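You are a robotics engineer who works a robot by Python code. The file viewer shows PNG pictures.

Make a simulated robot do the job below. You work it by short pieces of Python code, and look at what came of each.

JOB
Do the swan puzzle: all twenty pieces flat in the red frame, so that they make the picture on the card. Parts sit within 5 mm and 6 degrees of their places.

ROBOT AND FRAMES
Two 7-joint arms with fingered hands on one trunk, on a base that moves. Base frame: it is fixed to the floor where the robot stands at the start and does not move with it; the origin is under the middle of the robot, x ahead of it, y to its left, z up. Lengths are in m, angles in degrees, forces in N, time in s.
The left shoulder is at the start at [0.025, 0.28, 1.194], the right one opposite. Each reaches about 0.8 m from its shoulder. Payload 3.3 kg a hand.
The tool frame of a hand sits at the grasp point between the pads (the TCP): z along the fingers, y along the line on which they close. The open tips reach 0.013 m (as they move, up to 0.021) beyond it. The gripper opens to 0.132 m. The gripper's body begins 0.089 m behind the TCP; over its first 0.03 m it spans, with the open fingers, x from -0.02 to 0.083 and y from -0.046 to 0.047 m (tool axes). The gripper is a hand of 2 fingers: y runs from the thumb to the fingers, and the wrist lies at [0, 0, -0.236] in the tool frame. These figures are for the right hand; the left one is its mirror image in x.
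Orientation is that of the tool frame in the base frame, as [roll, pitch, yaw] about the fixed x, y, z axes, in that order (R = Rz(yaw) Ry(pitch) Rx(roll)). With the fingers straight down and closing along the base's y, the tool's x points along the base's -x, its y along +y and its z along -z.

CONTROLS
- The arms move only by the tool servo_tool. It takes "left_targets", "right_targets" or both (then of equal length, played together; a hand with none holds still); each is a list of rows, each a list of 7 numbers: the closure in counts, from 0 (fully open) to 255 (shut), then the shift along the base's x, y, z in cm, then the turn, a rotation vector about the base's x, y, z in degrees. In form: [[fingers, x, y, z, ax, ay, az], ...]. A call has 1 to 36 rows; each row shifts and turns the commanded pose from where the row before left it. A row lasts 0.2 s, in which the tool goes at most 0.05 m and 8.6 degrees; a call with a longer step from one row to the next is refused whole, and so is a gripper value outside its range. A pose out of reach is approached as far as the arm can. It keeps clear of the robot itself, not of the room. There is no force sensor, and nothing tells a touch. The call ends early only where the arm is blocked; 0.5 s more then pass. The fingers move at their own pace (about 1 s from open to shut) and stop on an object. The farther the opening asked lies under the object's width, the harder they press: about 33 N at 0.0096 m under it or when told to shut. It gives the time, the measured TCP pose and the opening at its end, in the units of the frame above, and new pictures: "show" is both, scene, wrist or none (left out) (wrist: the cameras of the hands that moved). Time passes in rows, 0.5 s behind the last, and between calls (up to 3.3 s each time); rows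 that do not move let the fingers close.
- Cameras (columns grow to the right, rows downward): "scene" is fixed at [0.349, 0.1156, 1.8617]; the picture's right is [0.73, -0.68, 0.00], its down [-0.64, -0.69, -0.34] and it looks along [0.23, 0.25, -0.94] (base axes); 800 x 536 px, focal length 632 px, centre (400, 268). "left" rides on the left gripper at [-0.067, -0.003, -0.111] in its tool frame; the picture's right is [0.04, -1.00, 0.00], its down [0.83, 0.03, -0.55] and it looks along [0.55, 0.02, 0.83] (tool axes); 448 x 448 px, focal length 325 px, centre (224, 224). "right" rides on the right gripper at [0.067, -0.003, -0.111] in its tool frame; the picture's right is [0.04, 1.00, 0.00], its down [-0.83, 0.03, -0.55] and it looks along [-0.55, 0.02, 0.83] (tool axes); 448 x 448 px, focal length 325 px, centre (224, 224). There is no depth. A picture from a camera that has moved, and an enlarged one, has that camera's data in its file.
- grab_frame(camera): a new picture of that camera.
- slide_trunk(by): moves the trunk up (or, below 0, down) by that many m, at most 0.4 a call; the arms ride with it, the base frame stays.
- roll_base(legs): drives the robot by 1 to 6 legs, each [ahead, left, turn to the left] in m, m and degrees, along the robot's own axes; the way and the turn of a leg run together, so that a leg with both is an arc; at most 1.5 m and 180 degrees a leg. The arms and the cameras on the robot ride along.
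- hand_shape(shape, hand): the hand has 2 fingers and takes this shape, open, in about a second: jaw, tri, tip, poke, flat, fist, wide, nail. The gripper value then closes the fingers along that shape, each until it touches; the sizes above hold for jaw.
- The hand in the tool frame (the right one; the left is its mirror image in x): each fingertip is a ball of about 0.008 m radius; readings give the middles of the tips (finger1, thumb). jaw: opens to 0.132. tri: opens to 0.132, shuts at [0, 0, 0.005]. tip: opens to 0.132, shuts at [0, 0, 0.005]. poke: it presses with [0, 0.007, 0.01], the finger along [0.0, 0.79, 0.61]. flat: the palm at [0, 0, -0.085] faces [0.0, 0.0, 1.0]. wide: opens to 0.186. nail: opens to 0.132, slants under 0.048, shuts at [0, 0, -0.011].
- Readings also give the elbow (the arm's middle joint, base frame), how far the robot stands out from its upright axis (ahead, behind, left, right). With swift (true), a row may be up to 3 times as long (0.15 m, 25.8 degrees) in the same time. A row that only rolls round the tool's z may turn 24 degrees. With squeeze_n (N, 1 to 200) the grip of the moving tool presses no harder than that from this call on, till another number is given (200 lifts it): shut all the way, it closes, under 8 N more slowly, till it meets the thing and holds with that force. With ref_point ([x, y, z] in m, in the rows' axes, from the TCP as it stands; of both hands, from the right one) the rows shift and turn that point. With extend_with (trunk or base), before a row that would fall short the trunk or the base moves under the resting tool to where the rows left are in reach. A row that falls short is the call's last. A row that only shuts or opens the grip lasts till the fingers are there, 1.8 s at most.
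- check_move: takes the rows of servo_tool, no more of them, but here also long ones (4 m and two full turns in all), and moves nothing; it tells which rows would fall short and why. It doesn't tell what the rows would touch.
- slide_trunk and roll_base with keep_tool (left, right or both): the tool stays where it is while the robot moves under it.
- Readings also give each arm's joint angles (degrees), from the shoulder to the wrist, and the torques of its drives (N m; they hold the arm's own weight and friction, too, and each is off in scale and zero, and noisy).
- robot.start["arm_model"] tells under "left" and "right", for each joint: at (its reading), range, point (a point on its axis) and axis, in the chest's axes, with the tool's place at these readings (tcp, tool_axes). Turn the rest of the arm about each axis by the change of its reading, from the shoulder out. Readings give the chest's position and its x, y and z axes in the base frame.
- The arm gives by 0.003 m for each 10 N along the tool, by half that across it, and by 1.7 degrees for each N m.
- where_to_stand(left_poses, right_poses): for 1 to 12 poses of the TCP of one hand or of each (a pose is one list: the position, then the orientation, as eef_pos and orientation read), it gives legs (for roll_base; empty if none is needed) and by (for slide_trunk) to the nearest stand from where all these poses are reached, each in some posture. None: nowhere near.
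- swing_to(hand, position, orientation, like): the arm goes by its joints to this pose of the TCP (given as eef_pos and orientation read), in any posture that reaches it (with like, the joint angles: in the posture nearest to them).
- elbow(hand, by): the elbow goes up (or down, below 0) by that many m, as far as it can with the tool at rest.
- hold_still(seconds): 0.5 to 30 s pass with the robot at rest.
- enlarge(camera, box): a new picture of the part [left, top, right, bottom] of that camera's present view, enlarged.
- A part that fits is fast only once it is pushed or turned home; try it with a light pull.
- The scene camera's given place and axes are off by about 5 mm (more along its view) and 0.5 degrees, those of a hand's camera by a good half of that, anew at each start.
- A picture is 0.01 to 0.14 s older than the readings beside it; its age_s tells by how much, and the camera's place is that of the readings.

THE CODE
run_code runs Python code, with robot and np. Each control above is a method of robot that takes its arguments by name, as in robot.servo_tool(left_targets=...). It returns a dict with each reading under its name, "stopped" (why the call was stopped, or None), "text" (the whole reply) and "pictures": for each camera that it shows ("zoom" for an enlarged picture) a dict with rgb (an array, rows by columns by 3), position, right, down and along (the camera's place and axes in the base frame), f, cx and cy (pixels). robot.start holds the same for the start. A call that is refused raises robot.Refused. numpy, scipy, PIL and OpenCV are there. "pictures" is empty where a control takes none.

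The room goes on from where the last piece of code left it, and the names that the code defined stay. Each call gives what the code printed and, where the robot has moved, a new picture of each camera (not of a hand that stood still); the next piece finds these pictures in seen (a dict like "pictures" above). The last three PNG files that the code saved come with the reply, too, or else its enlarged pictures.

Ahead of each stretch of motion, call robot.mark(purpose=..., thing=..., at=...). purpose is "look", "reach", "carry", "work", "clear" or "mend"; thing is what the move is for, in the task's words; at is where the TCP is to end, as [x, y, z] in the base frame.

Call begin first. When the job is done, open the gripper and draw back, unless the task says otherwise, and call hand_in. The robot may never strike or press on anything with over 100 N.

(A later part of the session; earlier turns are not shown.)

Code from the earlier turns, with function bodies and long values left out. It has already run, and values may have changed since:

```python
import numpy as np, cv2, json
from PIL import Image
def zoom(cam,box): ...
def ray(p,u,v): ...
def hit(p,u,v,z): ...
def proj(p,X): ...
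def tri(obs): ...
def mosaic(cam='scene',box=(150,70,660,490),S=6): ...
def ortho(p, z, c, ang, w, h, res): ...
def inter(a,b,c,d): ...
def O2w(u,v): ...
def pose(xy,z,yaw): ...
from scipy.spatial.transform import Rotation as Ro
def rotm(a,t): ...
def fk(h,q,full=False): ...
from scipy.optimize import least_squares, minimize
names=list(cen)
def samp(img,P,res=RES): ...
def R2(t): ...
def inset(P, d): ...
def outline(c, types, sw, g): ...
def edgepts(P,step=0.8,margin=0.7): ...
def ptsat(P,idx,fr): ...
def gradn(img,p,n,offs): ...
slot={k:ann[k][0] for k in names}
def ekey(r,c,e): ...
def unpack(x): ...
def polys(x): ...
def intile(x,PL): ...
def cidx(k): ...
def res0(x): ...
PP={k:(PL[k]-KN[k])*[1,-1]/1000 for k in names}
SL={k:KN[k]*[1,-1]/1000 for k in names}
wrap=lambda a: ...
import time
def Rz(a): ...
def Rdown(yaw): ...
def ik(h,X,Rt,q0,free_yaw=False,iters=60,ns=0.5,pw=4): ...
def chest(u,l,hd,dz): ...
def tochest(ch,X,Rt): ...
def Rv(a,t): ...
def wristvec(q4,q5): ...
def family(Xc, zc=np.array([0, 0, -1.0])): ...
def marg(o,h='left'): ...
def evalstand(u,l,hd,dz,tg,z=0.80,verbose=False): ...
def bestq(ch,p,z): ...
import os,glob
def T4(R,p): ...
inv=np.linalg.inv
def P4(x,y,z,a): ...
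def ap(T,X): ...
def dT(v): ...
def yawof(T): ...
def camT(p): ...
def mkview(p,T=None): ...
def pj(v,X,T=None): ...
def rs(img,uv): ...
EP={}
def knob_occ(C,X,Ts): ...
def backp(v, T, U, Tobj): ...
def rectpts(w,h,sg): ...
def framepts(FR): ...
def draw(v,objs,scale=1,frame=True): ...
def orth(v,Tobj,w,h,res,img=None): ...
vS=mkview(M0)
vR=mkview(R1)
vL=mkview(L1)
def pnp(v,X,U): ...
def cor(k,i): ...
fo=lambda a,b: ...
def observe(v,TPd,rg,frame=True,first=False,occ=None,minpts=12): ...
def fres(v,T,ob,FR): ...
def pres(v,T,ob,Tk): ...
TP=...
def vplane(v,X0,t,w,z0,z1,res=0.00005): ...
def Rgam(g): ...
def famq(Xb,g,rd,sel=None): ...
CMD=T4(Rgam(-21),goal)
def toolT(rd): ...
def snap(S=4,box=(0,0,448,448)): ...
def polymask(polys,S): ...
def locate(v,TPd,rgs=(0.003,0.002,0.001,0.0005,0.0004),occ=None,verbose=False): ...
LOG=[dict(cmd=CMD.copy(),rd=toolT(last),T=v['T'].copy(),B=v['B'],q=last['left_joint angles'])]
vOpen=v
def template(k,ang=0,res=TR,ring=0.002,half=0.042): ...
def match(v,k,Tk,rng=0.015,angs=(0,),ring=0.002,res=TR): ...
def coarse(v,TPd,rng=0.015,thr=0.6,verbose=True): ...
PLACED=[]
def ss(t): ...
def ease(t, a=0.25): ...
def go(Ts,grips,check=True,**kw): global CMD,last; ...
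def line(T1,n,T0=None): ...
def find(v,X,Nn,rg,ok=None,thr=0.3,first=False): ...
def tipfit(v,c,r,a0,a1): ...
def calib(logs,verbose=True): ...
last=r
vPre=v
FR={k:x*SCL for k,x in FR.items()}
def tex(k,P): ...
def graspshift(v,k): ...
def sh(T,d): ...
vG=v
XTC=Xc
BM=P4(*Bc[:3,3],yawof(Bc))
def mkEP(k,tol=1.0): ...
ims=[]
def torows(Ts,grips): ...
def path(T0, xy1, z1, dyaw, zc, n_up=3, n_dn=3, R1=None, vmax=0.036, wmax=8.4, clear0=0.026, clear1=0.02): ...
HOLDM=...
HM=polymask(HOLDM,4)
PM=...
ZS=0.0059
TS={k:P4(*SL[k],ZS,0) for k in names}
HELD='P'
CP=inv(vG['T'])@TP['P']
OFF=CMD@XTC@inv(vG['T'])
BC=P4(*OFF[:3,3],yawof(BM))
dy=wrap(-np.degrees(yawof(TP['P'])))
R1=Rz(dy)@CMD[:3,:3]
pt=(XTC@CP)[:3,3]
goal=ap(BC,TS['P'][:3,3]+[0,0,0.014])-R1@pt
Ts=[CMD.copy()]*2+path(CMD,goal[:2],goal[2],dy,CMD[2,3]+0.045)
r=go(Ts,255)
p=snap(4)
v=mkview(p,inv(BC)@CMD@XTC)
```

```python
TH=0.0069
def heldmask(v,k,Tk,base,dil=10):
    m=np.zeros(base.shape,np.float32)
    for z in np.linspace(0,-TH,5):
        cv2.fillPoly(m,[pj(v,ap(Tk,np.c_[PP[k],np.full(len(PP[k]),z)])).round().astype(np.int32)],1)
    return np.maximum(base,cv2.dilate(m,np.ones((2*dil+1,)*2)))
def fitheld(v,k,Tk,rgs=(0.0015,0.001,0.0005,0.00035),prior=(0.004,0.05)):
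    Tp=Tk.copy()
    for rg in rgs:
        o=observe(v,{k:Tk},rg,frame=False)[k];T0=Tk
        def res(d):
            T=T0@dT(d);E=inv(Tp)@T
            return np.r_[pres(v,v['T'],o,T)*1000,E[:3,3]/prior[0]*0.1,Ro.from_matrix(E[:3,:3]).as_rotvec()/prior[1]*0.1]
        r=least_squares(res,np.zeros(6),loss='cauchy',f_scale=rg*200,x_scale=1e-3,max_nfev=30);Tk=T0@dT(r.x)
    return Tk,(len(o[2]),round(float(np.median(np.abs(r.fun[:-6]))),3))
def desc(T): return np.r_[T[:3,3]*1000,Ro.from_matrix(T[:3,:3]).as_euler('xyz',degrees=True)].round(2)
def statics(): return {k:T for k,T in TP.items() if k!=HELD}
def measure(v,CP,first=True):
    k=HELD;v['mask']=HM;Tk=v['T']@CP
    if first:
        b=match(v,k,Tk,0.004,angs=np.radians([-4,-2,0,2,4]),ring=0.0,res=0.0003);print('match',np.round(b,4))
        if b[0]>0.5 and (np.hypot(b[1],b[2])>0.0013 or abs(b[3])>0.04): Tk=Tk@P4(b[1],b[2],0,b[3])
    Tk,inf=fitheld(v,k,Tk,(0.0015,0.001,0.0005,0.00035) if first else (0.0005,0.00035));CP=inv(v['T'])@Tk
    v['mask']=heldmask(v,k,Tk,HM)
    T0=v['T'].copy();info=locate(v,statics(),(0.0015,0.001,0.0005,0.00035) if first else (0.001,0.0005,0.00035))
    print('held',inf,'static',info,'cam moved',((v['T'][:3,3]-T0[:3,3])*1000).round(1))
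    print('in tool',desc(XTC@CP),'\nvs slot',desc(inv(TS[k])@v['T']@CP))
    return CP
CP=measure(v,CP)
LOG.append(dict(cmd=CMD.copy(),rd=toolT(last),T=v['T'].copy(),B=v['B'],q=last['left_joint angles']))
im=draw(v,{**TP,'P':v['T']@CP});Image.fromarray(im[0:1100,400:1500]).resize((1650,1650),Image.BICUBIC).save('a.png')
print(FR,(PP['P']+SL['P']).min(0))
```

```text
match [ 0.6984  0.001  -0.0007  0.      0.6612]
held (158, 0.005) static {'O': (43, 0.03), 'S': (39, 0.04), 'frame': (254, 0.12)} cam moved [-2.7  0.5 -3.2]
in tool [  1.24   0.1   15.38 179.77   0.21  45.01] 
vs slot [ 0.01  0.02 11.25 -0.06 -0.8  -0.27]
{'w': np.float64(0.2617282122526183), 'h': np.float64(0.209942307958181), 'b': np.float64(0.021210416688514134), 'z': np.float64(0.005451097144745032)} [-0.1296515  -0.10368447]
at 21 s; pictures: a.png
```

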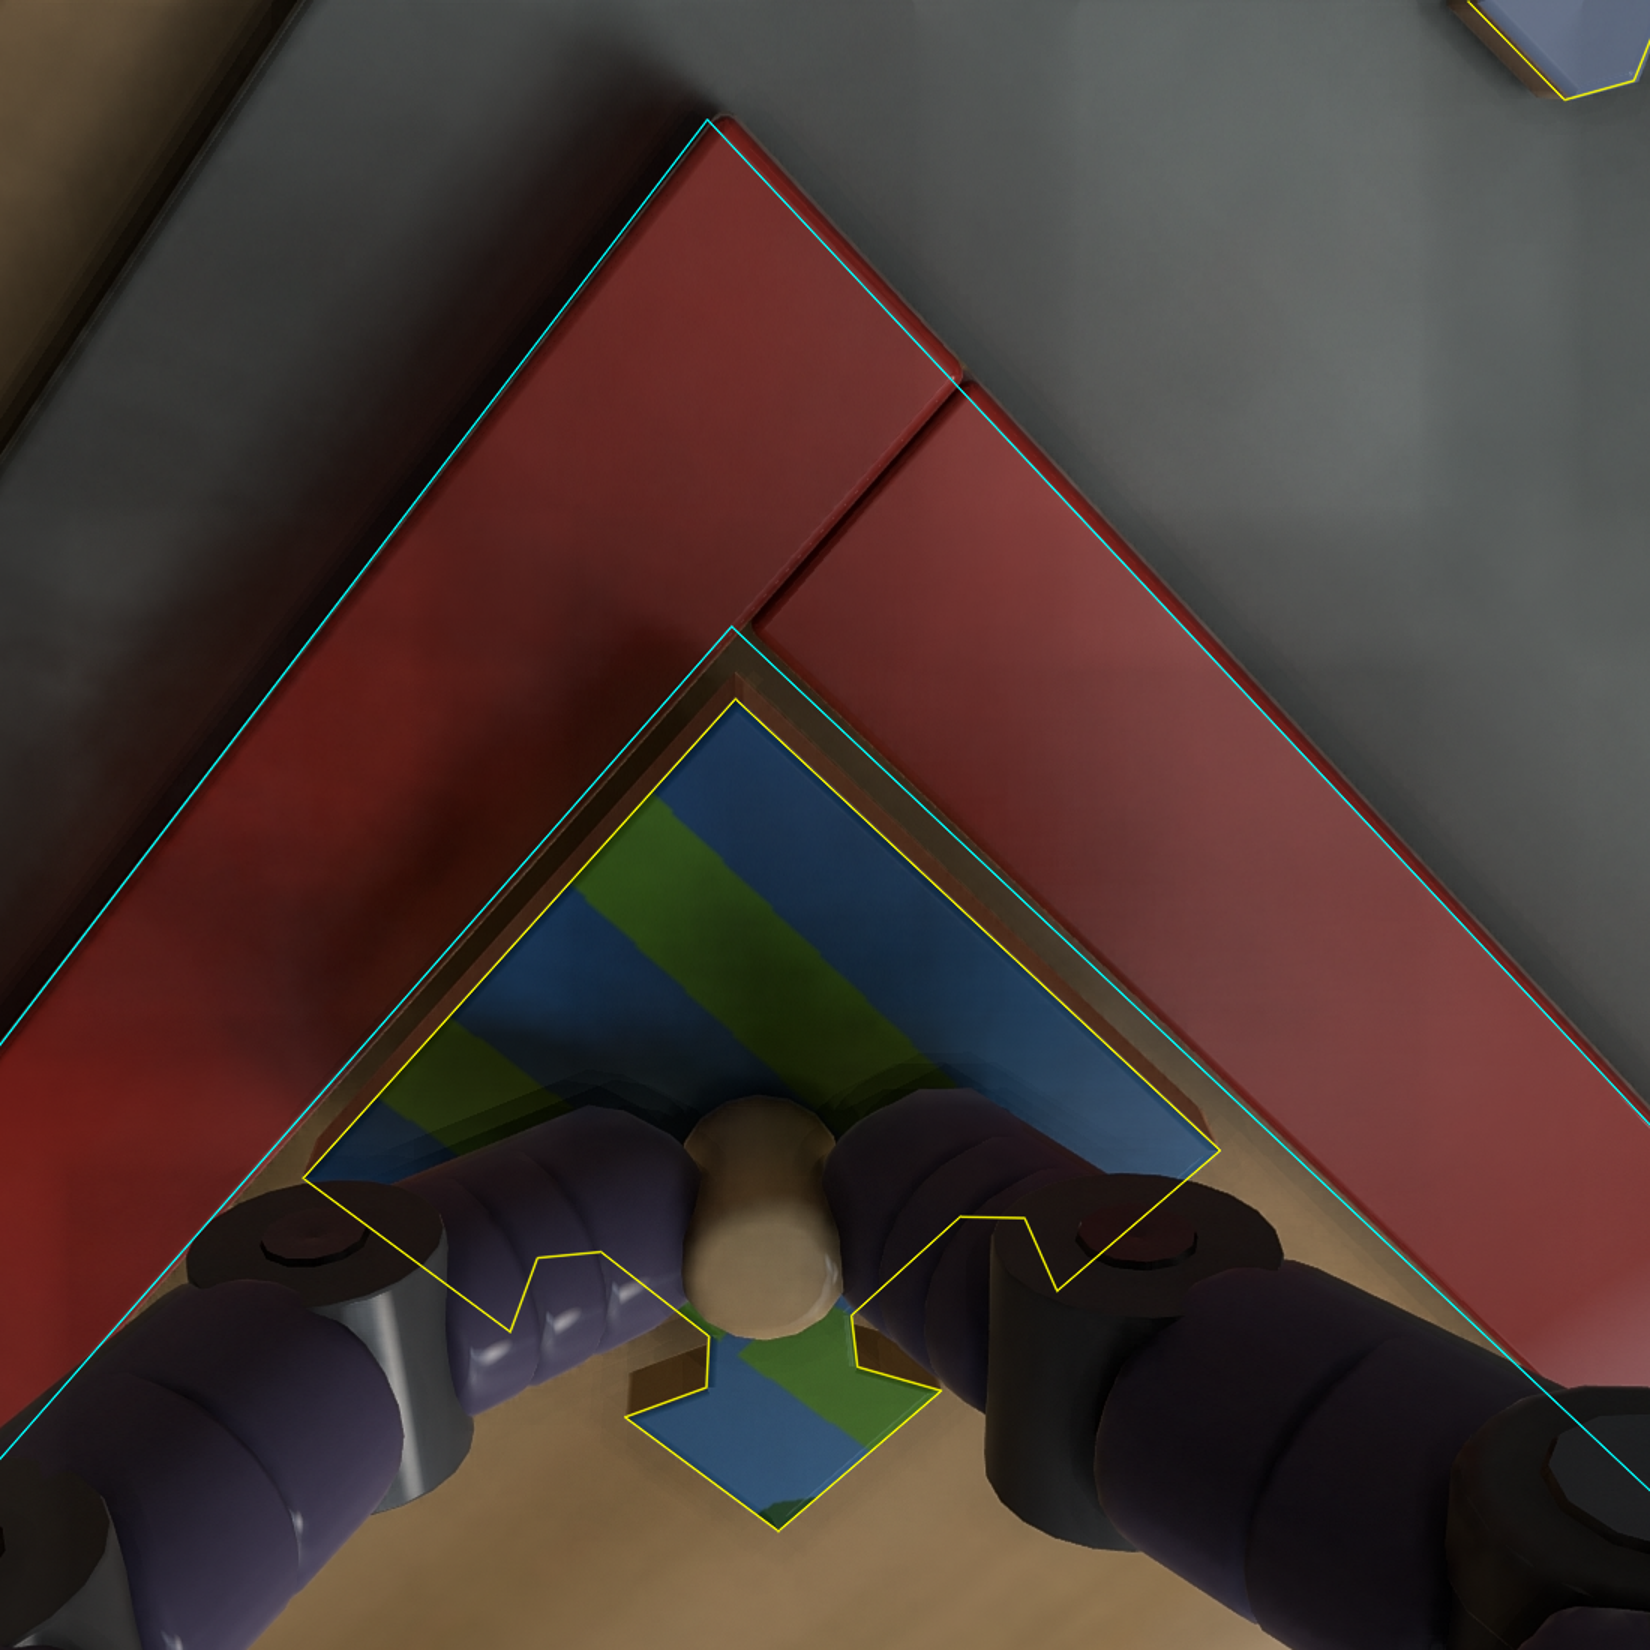

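```python
FR=dict(w=0.2617,h=0.2099,b=0.0216,z=0.0053,zb=-0.001)
def chroma(v):
    if 'c' not in v:
        a=cv2.GaussianBlur(v['rgb'].astype(np.float32),(0,0),1.0)+6
        v['c']=(a[...,0]/a.sum(-1)).astype(np.float32)
    return v['c']
def piece_occ(C,X,TPd,skip=None):
    bad=np.zeros(len(X),bool)
    for k,Tk in TPd.items():
        if k==skip: continue
        near=np.linalg.norm(X[:,:2]-Tk[:2,3],axis=1)<0.065
        if not near.any():continue
        Ti=inv(Tk);c=ap(Ti,C);x=ap(Ti,X[near]);t=(0-x[:,2])/(c[2]-x[:,2]);q=x[:,:2]+(c[:2]-x[:,:2])*t[:,None]
        P=(PP[k]*1000).astype(np.float32)
        bad[near]|=np.array([tt>0.002 and cv2.pointPolygonTest(P,(float(a*1000),float(b*1000)),True)>-0.8 for (a,b),tt in zip(q,t)])
    return bad
def obsframe(v,TPd,rg):
    C=v['T'][:3,3];X,Nn,idx=framepts(FR);d=C-X;hor=(d*Nn).sum(1)/d[:,2]
    low=hor>0;X=X.copy();X[:,2]=np.where(low,FR['zb'],FR['z'])
    ok=~knob_occ(C,X,list(TPd.values()))&~piece_occ(C,X,TPd)&(hor>-1.3)
    offs=np.linspace(-rg,rg,41);u0=pj(v,X);du=(pj(v,X+Nn*1e-4)-u0)/1e-4;L=np.linalg.norm(du,axis=1,keepdims=True)
    U=u0[:,None]+du[:,None]*offs[None,:,None];e=(du/L)[:,None]*1.3;c=chroma(v)
    G=(rs(c,U-e)-rs(c,U+e))[...,0];j=G.argmax(1);i=np.arange(len(X));h,w=c.shape
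    g=ok&(j>0)&(j<40)&(G[i,j]>0.02)&(U[...,0].min(1)>3)&(U[...,0].max(1)<w-3)&(U[...,1].min(1)>3)&(U[...,1].max(1)<h-3)&(ap(inv(v['T']),X)[:,2]>0.02)
    if v['mask'] is not None:g&=rs(v['mask'],U[:,::5])[...,0].max(1)==0
    wt=np.minimum(1,(L[:,0]/L[g,0].max())**1.0) if g.any() else L[:,0]
    return idx[g],Nn[g],U[i,j][g],low[g],wt[g]
def fres(v,T,ob,FR):
    idx,Nn,U,low,wt=ob
    q=np.where(low[:,None],backp(v,T,U,P4(0,0,FR['zb'],0)),backp(v,T,U,P4(0,0,FR['z'],0)))
    half=np.where(idx%2==0,FR['h'],FR['w'])/2
    return ((q*Nn).sum(1)-np.where(idx<4,-half,half+FR['b']))*wt
def observe(v,TPd,rg,frame=True,first=False,occ=None,minpts=12,only=None):
    C=v['T'][:3,3];o={}
    for k,Tk in TPd.items():
        if only is not None and k not in only: continue
        X=ap(Tk,EP[k][0]);Nn=EP[k][1]@Tk[:3,:3].T
        u=pj(v,Tk[:3,3]);h,w=v['g'].shape[:2]
        if ap(inv(v['T']),Tk[:3,3])[2]<0.03 or not(-0.3*w<u[0]<1.3*w and -0.3*h<u[1]<1.3*h): continue
        near=[T for T in TPd.values() if np.linalg.norm(T[:2,3]-Tk[:2,3])<0.09]
        ok=~knob_occ(C,X,near);d=C-X;ok&=(d*Nn).sum(1)/d[:,2]>-1.2
        if rg>0.00045 and k in PLACED:
            # skip seams between placed pieces while the search is wider than the gap
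            Xo=X+Nn*0.0018
            for k2 in PLACED:
                if k2!=k and k2 in TPd and np.linalg.norm(TPd[k2][:2,3]-Tk[:2,3])<0.08:
                    P=(ap(TPd[k2],np.c_[PP[k2],np.zeros(len(PP[k2]))])[:,:2]*1000).astype(np.float32)
                    ok&=np.array([cv2.pointPolygonTest(P,(float(a*1000),float(b*1000)),False)<0 for a,b in Xo[:,:2]])
        U,g=find(v,X,Nn,rg,ok,first=first)
        if g.sum()>=minpts:o[k]=(EP[k][0][g],EP[k][1][g],U[g])
    if frame:
        ob=obsframe(v,TPd,rg)
        if len(ob[0])>=minpts:o['frame']=ob
    return o
def pres(v,T,ob,Tk):
    X,Nn,U=ob;dist=np.linalg.norm(T[:3,3]-Tk[:3,3])
    return ((backp(v,T,U,Tk)-X)*Nn).sum(1)*min(1,(0.19/dist))**(1 if v['f']<2500 and T[2,3]<0.25 else 0)
def locate(v,TPd,rgs=(0.002,0.001,0.0005,0.0003),prior=None,pw=(0.003,0.006)):
    Tp=v['T'].copy() if prior is None else prior
    for rg in rgs:
        o=observe(v,TPd,rg);T0=v['T']
        def res(d):
            T=T0@dT(d);R=[fres(v,T,ob,FR) if k=='frame' else pres(v,T,ob,TPd[k]) for k,ob in o.items()]
            R=np.concatenate(R)*1000;c=rg*200;R=np.sign(R)*c*np.sqrt(np.log1p((R/c)**2))
            E=inv(Tp@inv(XTC))@T@inv(XTC)
            return np.r_[R,E[:3,3]/pw[0]*0.3,Ro.from_matrix(E[:3,:3]).as_rotvec()/pw[1]*0.3]
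        r=least_squares(res,np.zeros(6),x_scale=1e-3,max_nfev=30);v['T']=T0@dT(r.x)
    v['obs']=o
    return {k:(len(ob[2]),round(float(np.median(np.abs(fres(v,v['T'],ob,FR) if k=='frame' else pres(v,v['T'],ob,TPd[k]))))*1000,2)) for k,ob in o.items()}
vH=v;vH['T']=inv(BC)@CMD@XTC;print(locate(vH,statics()))
def bundle(views,TPs,keys,rgs=(0.0008,0.0005,0.0004),fitframe=True):
    global FR
    nv=len(views);fk_=list(FR)
    for rg in rgs:
        OB=[observe(w,{k:TP[k] for k in ks},rg) for w,ks in zip(views,TPs)]
        def un(x):
            Ts=[w['T']@dT(x[6*i:6*i+6]) for i,w in enumerate(views)];Tp=dict(TP)
            for i,k in enumerate(keys):Tp[k]=TP[k]@P4(x[6*nv+3*i],x[6*nv+3*i+1],0,x[6*nv+3*i+2])
            F={k:FR[k]+(x[-5+i] if fitframe else 0) for i,k in enumerate(fk_)};return Ts,Tp,F
        def res(x):
            Ts,Tp,F=un(x);R=[]
            for w,T,o in zip(views,Ts,OB):
                for k,ob in o.items(): R.append(fres(w,T,ob,F) if k=='frame' else pres(w,T,ob,Tp[k]))
            return np.concatenate(R+[x*1e-3])*1000
        r=least_squares(res,np.zeros(6*nv+3*len(keys)+5),loss='cauchy',f_scale=rg*200,x_scale=1e-3,max_nfev=12)
        Ts,Tp,FR=un(r.x);TP.update(Tp)
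        for w,T in zip(views,Ts):w['T']=T
        print(rg,len(r.fun),np.median(np.abs(r.fun)).round(3),{k:round(float(x)*1000,2) for k,x in FR.items()})
    for w,o in zip(views,OB):
        if 'frame' in o:
            e=fres(w,w['T'],o['frame'],FR)*1000;print({int(i):(int((o['frame'][0]==i).sum()),round(float(np.median(e[o['frame'][0]==i])),2)) for i in set(o['frame'][0])})
t0=time.time()
bundle([vS,vR,vL,vOpen,vPre,vG,vH],[names]*6+[[k for k in names if k!='P']],names);print(time.time()-t0)
print('vs slot',desc(inv(TS['P'])@vH['T']@CP))
im=draw(vH,{**TP,'P':vH['T']@CP});Image.fromarray(im).save('a.png')
```

```text
{'O': (20, 0.02), 'S': (39, 0.04), 'frame': (305, 0.02)}
0.0008 20647 0.057 {'w': 261.52, 'h': 209.51, 'b': 21.67, 'z': 5.52, 'zb': -0.06}
0.0005 20326 0.058 {'w': 261.51, 'h': 209.39, 'b': 21.7, 'z': 5.47, 'zb': -0.09}
0.0004 20099 0.057 {'w': 261.49, 'h': 209.35, 'b': 21.73, 'z': 5.43, 'zb': -0.09}
{0: (128, 0.02), 1: (101, 0.09), 2: (128, 0.19), 3: (102, 0.03), 4: (150, -0.16), 5: (124, 0.03), 6: (150, 0.05), 7: (124, 0.01)}
{0: (50, -0.2), 1: (99, -0.02), 2: (53, -0.02), 4: (58, 0.09), 5: (123, -0.25), 6: (63, 0.01)}
{0: (118, -0.27), 1: (102, 0.02), 2: (6, -0.29), 3: (102, -0.1), 4: (7, 0.2), 5: (21, 0.06), 6: (150, 0.01), 7: (123, -0.02)}
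{0: (108, -0.0), 1: (101, -0.05), 2: (76, 0.03), 4: (122, 0.03), 5: (103, 0.07), 6: (27, -0.39)}
{0: (56, 0.05), 1: (76, -0.01), 2: (29, 0.0), 5: (90, -0.01)}
{1: (77, -0.02), 2: (20, 0.0), 5: (79, -0.02), 6: (22, 0.02)}
{0: (24, -0.08), 1: (21, 0.04), 2: (60, -0.0), 3: (29, -0.08), 4: (105, -0.0), 7: (86, -0.03)}
62.3692512512207
vs slot [ 0.42 -0.56 12.97 -0.08 -0.42 -0.08]
at 21 s; pictures: a.png
```

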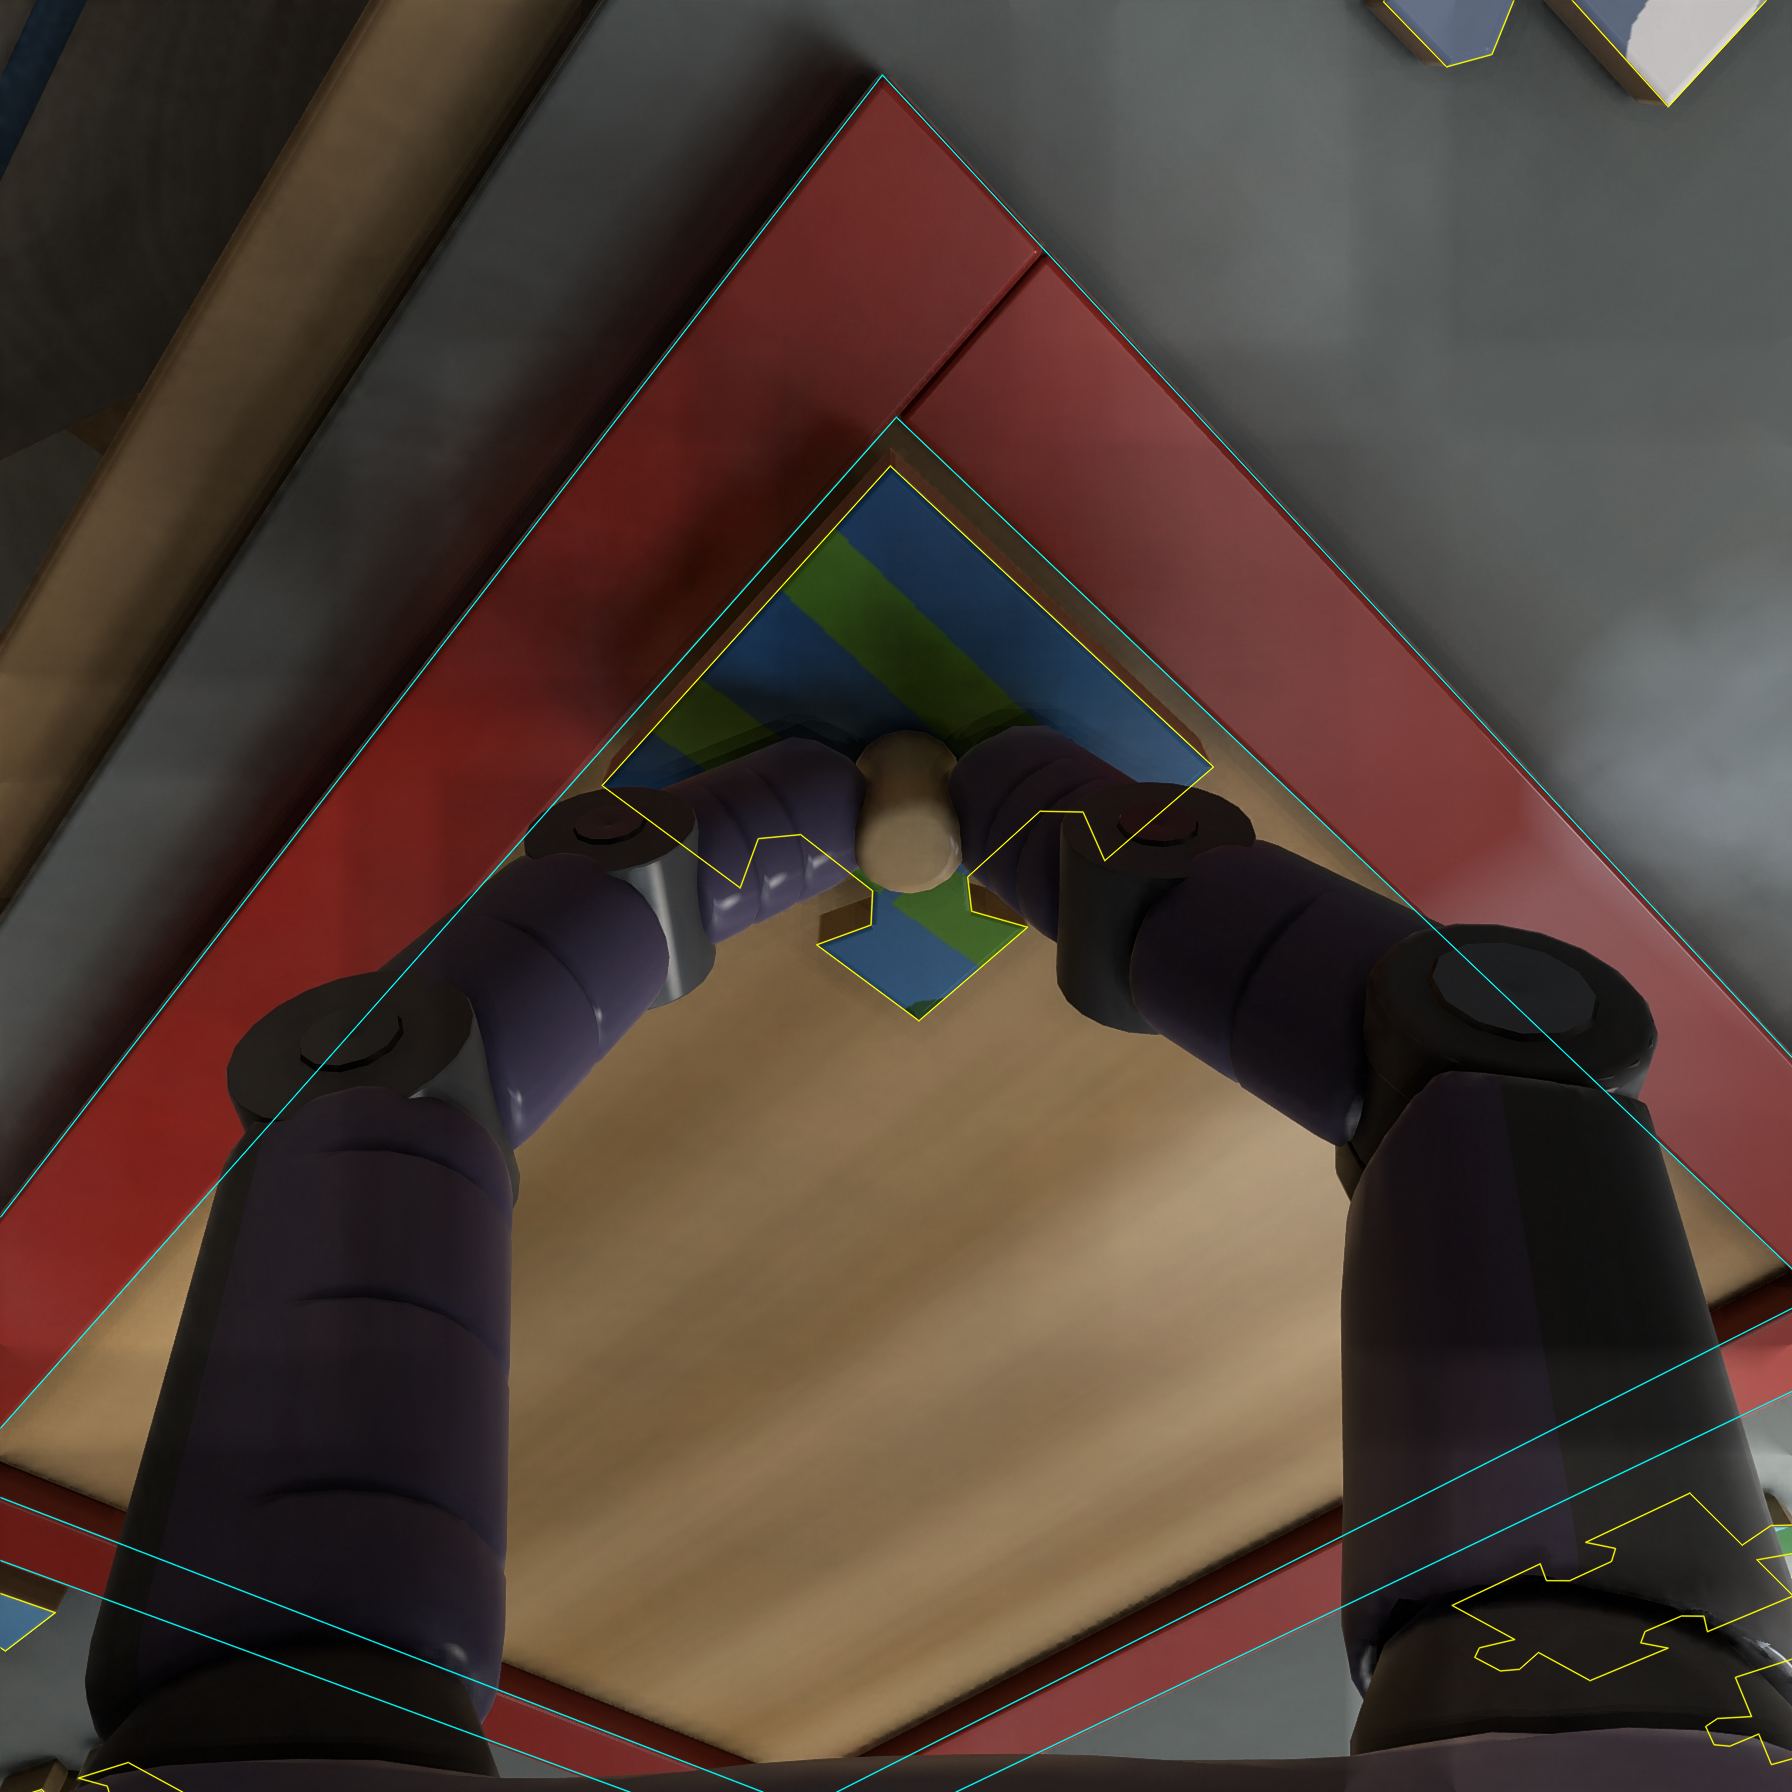

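```python
LOG[-1]['T']=vH['T'].copy();LOG[0]['T']=vOpen['T'].copy();LOG[1]['T']=vPre['T'].copy();LOG[2]['T']=vG['T'].copy()
def corrT(v,CP,target):
    # commanded pose that puts the held piece on target (yaw and position only)
    Tp=v['T']@CP;dyaw=wrap(np.degrees(yawof(target)-yawof(Tp)))
    mid=ap(Tp,np.array([0,0,-0.002]));d=BM[:3,:3]@(ap(target,np.array([0,0,-0.002]))-mid)
    pt=ap(XTC@CP,np.array([0,0,-0.002]));R1=Rz(dyaw)@CMD[:3,:3]
    return T4(R1,ap(CMD,pt)+d-R1@pt)
def descend(T1,fr=(0.2,0.55,0.85,1.0)):
    return [T4(T1[:3,:3],[*T1[:2,3],CMD[2,3]+(T1[2,3]-CMD[2,3])*f]) for f in fr]
def look(mask):
    p=snap(4);v=mkview(p,VL['T']@inv(VL['cmd']@XTC)@CMD@XTC);v['mask']=mask;v['cmd']=CMD.copy();return v
vH['cmd']=CMD.copy();VL=vH
T1=corrT(vH,CP,TS['P']);print((T1[:3,3]-CMD[:3,3])*1000)
r=go(descend(T1),255)
v=look(HM);CP=measure(v,CP,False);VL=v
im=draw(v,{**TP,'P':v['T']@CP});Image.fromarray(im[0:1100,400:1500]).resize((1650,1650),Image.BICUBIC).save('a.png')
```

```text
[  0.41894981   0.57061429 -12.96785355]
t 21.7 rows 4 stop None err [ 0.8 -0.4  0.2] [-0.1 -0.   0. ] w 0.0081 q [-8.1, 51.5, -111.8, 116.3, 52.8, -58.0, 11.9]
{"left joints allow a turn about the tool's z of": [200.0, -200.0]}
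held (159, 0.027) static {'O': (36, 0.03), 'frame': (241, 0.02)} cam moved [0.1 0.2 0.8]
in tool [  0.97   0.11  14.8  179.6   -0.33  45.1 ] 
vs slot [ 0.11 -0.26  1.29 -0.35  0.1  -0.19]
at 22 s; pictures: scene, left, a.png
```

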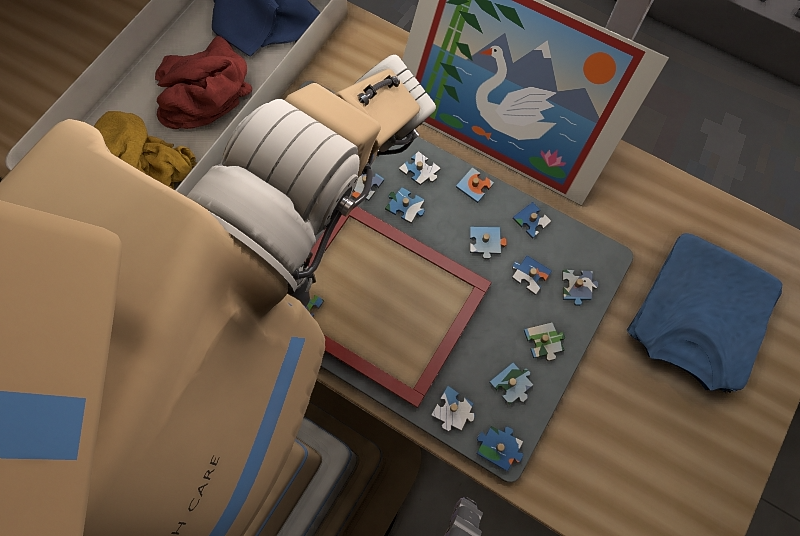

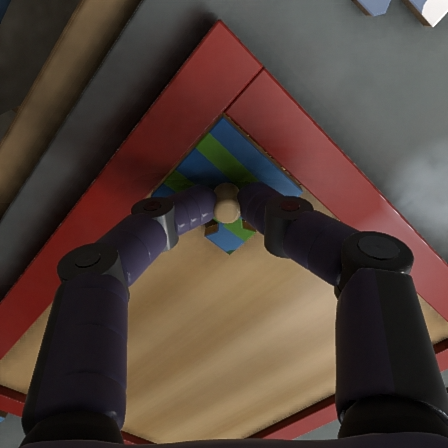

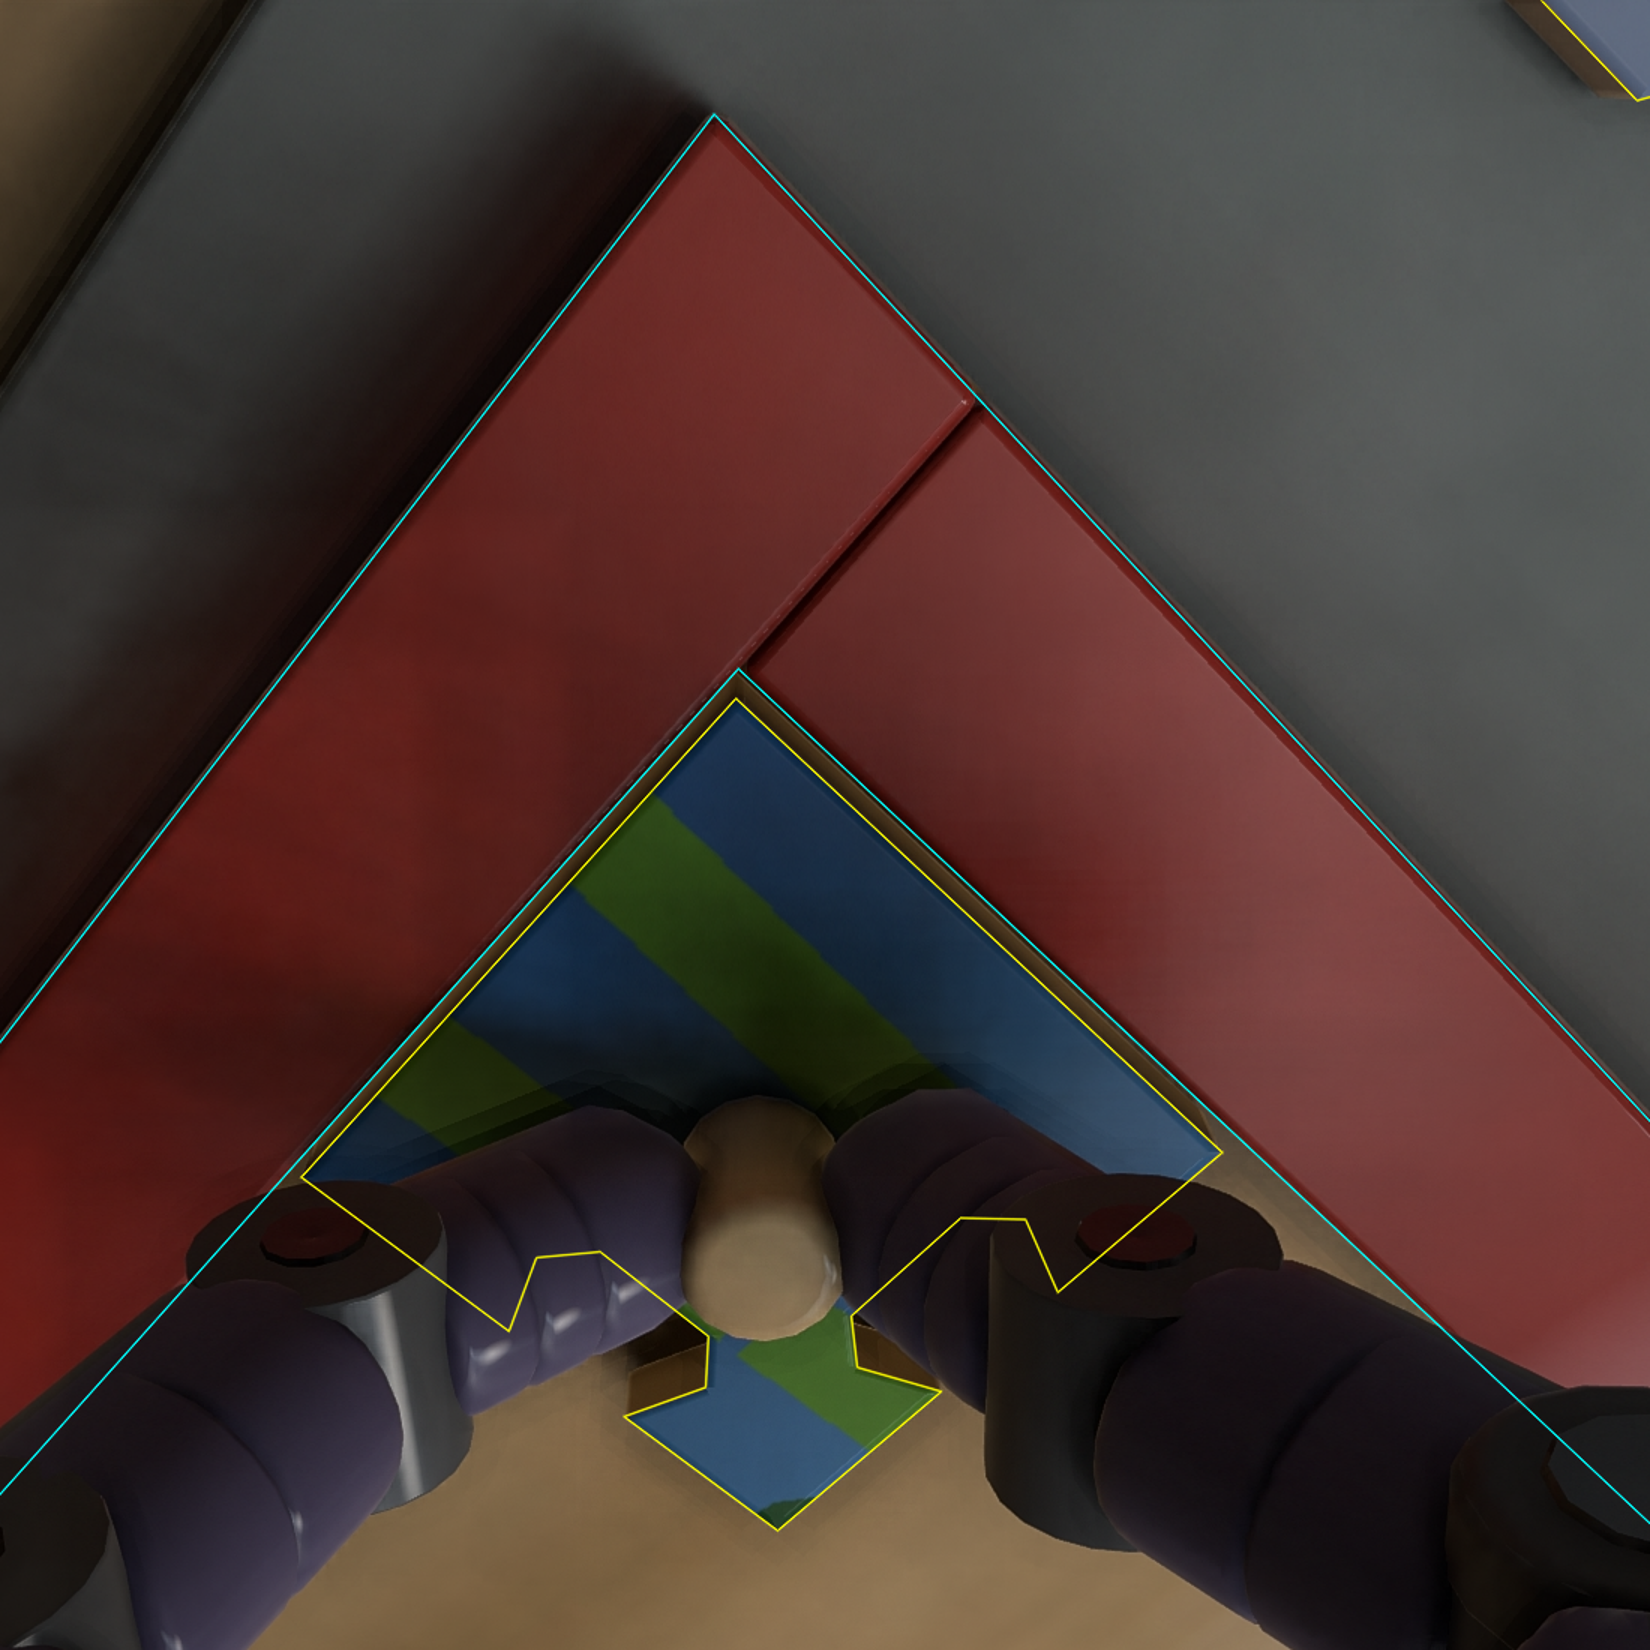

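```python
def fitflat(v,k,rgs=(0.001,0.0005,0.0003),dof=3):
    Tk=TP[k]
    for rg in rgs:
        TP[k]=Tk;o=observe(v,statics(),rg,frame=False,only=[k]).get(k)
        if o is None: print('no points',k);return None
        T0=Tk;mk=(lambda d:T0@P4(d[0],d[1],0,d[2])) if dof==3 else (lambda d:T0@dT(d))
        r=least_squares(lambda d:np.r_[pres(v,v['T'],o,mk(d))*1000,d*10],np.zeros(dof),loss='cauchy',f_scale=rg*200,x_scale=1e-3,max_nfev=30);Tk=mk(r.x)
    TP[k]=Tk;return len(o[2]),round(float(np.median(np.abs(r.fun[:-dof]))),3)
def release():
    global HELD
    k=HELD;robot.mark(purpose='clear',thing=LAB(k),at=[float(a) for a in CMD[:3,3]+[0,0,0.032]])
    Tp=VL['T']@CP
    r=go([CMD.copy()]+[sh(CMD,[0,0,z]) for z in (0.002,0.012,0.025,0.032)],200)
    TP[k]=P4(*Tp[:2,3],ZS,yawof(Tp));PLACED.append(k);HELD=None
    return k
LAB=lambda k:'puzzle piece of row %d, column %d'%(slot[k][0]+1,slot[k][1]+1)
k=release();v=look(PM)
print(locate(v,{a:T for a,T in TP.items() if a!=k},(0.001,0.0005,0.0003)),((v['T']-VL['T'])[:3,3]*1000).round(2));VL=v
T0=TP[k].copy();print(fitflat(v,k,dof=6),desc(inv(TS[k])@TP[k]));TP[k]=T0;print(fitflat(v,k),desc(inv(TS[k])@TP[k]))
LOG.append(dict(cmd=CMD.copy(),rd=toolT(last),T=v['T'].copy(),B=v['B'],q=last['left_joint angles']))
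Image.fromarray(draw(v,TP)).save('a.png');print(sorted(os.listdir('.'))[:40])
```

```text
t 24.1 rows 5 stop None err [-0.  -0.8 -0.2] [-0.1  0.   0. ] w 0.0299 q [-11.7, 51.6, -113.0, 123.8, 69.8, -58.6, -5.3]
{"left joints allow a turn about the tool's z of": [170.0, -180.0]}
{'O': (47, 0.03), 'S': (35, 0.04), 'frame': (389, 0.02)} [ 0.46 -0.82 32.31]
(246, 0.024) [ 0.1  -0.29  1.03 -0.2  -0.02 -0.17]
(233, 0.099) [ 0.29 -0.03  0.    0.    0.   -0.24]
['.link', '.mark', '.new', '.shown', 'C0.png', 'L1.png', 'L1b.png', 'Lfull.png', 'M0.png', 'M0a.png', 'O.png', 'R1.png', 'Rfull.png', 'Sfull.png', 'a.png', 'asm.png', 'b.png', 'card.png', 'cardR.png', 'edges.png', 'now.json', 'pics', 'pieces.png', 'printed.txt', 'r1.png', 'r2.png']
at 24 s; pictures: scene, left, a.png
```

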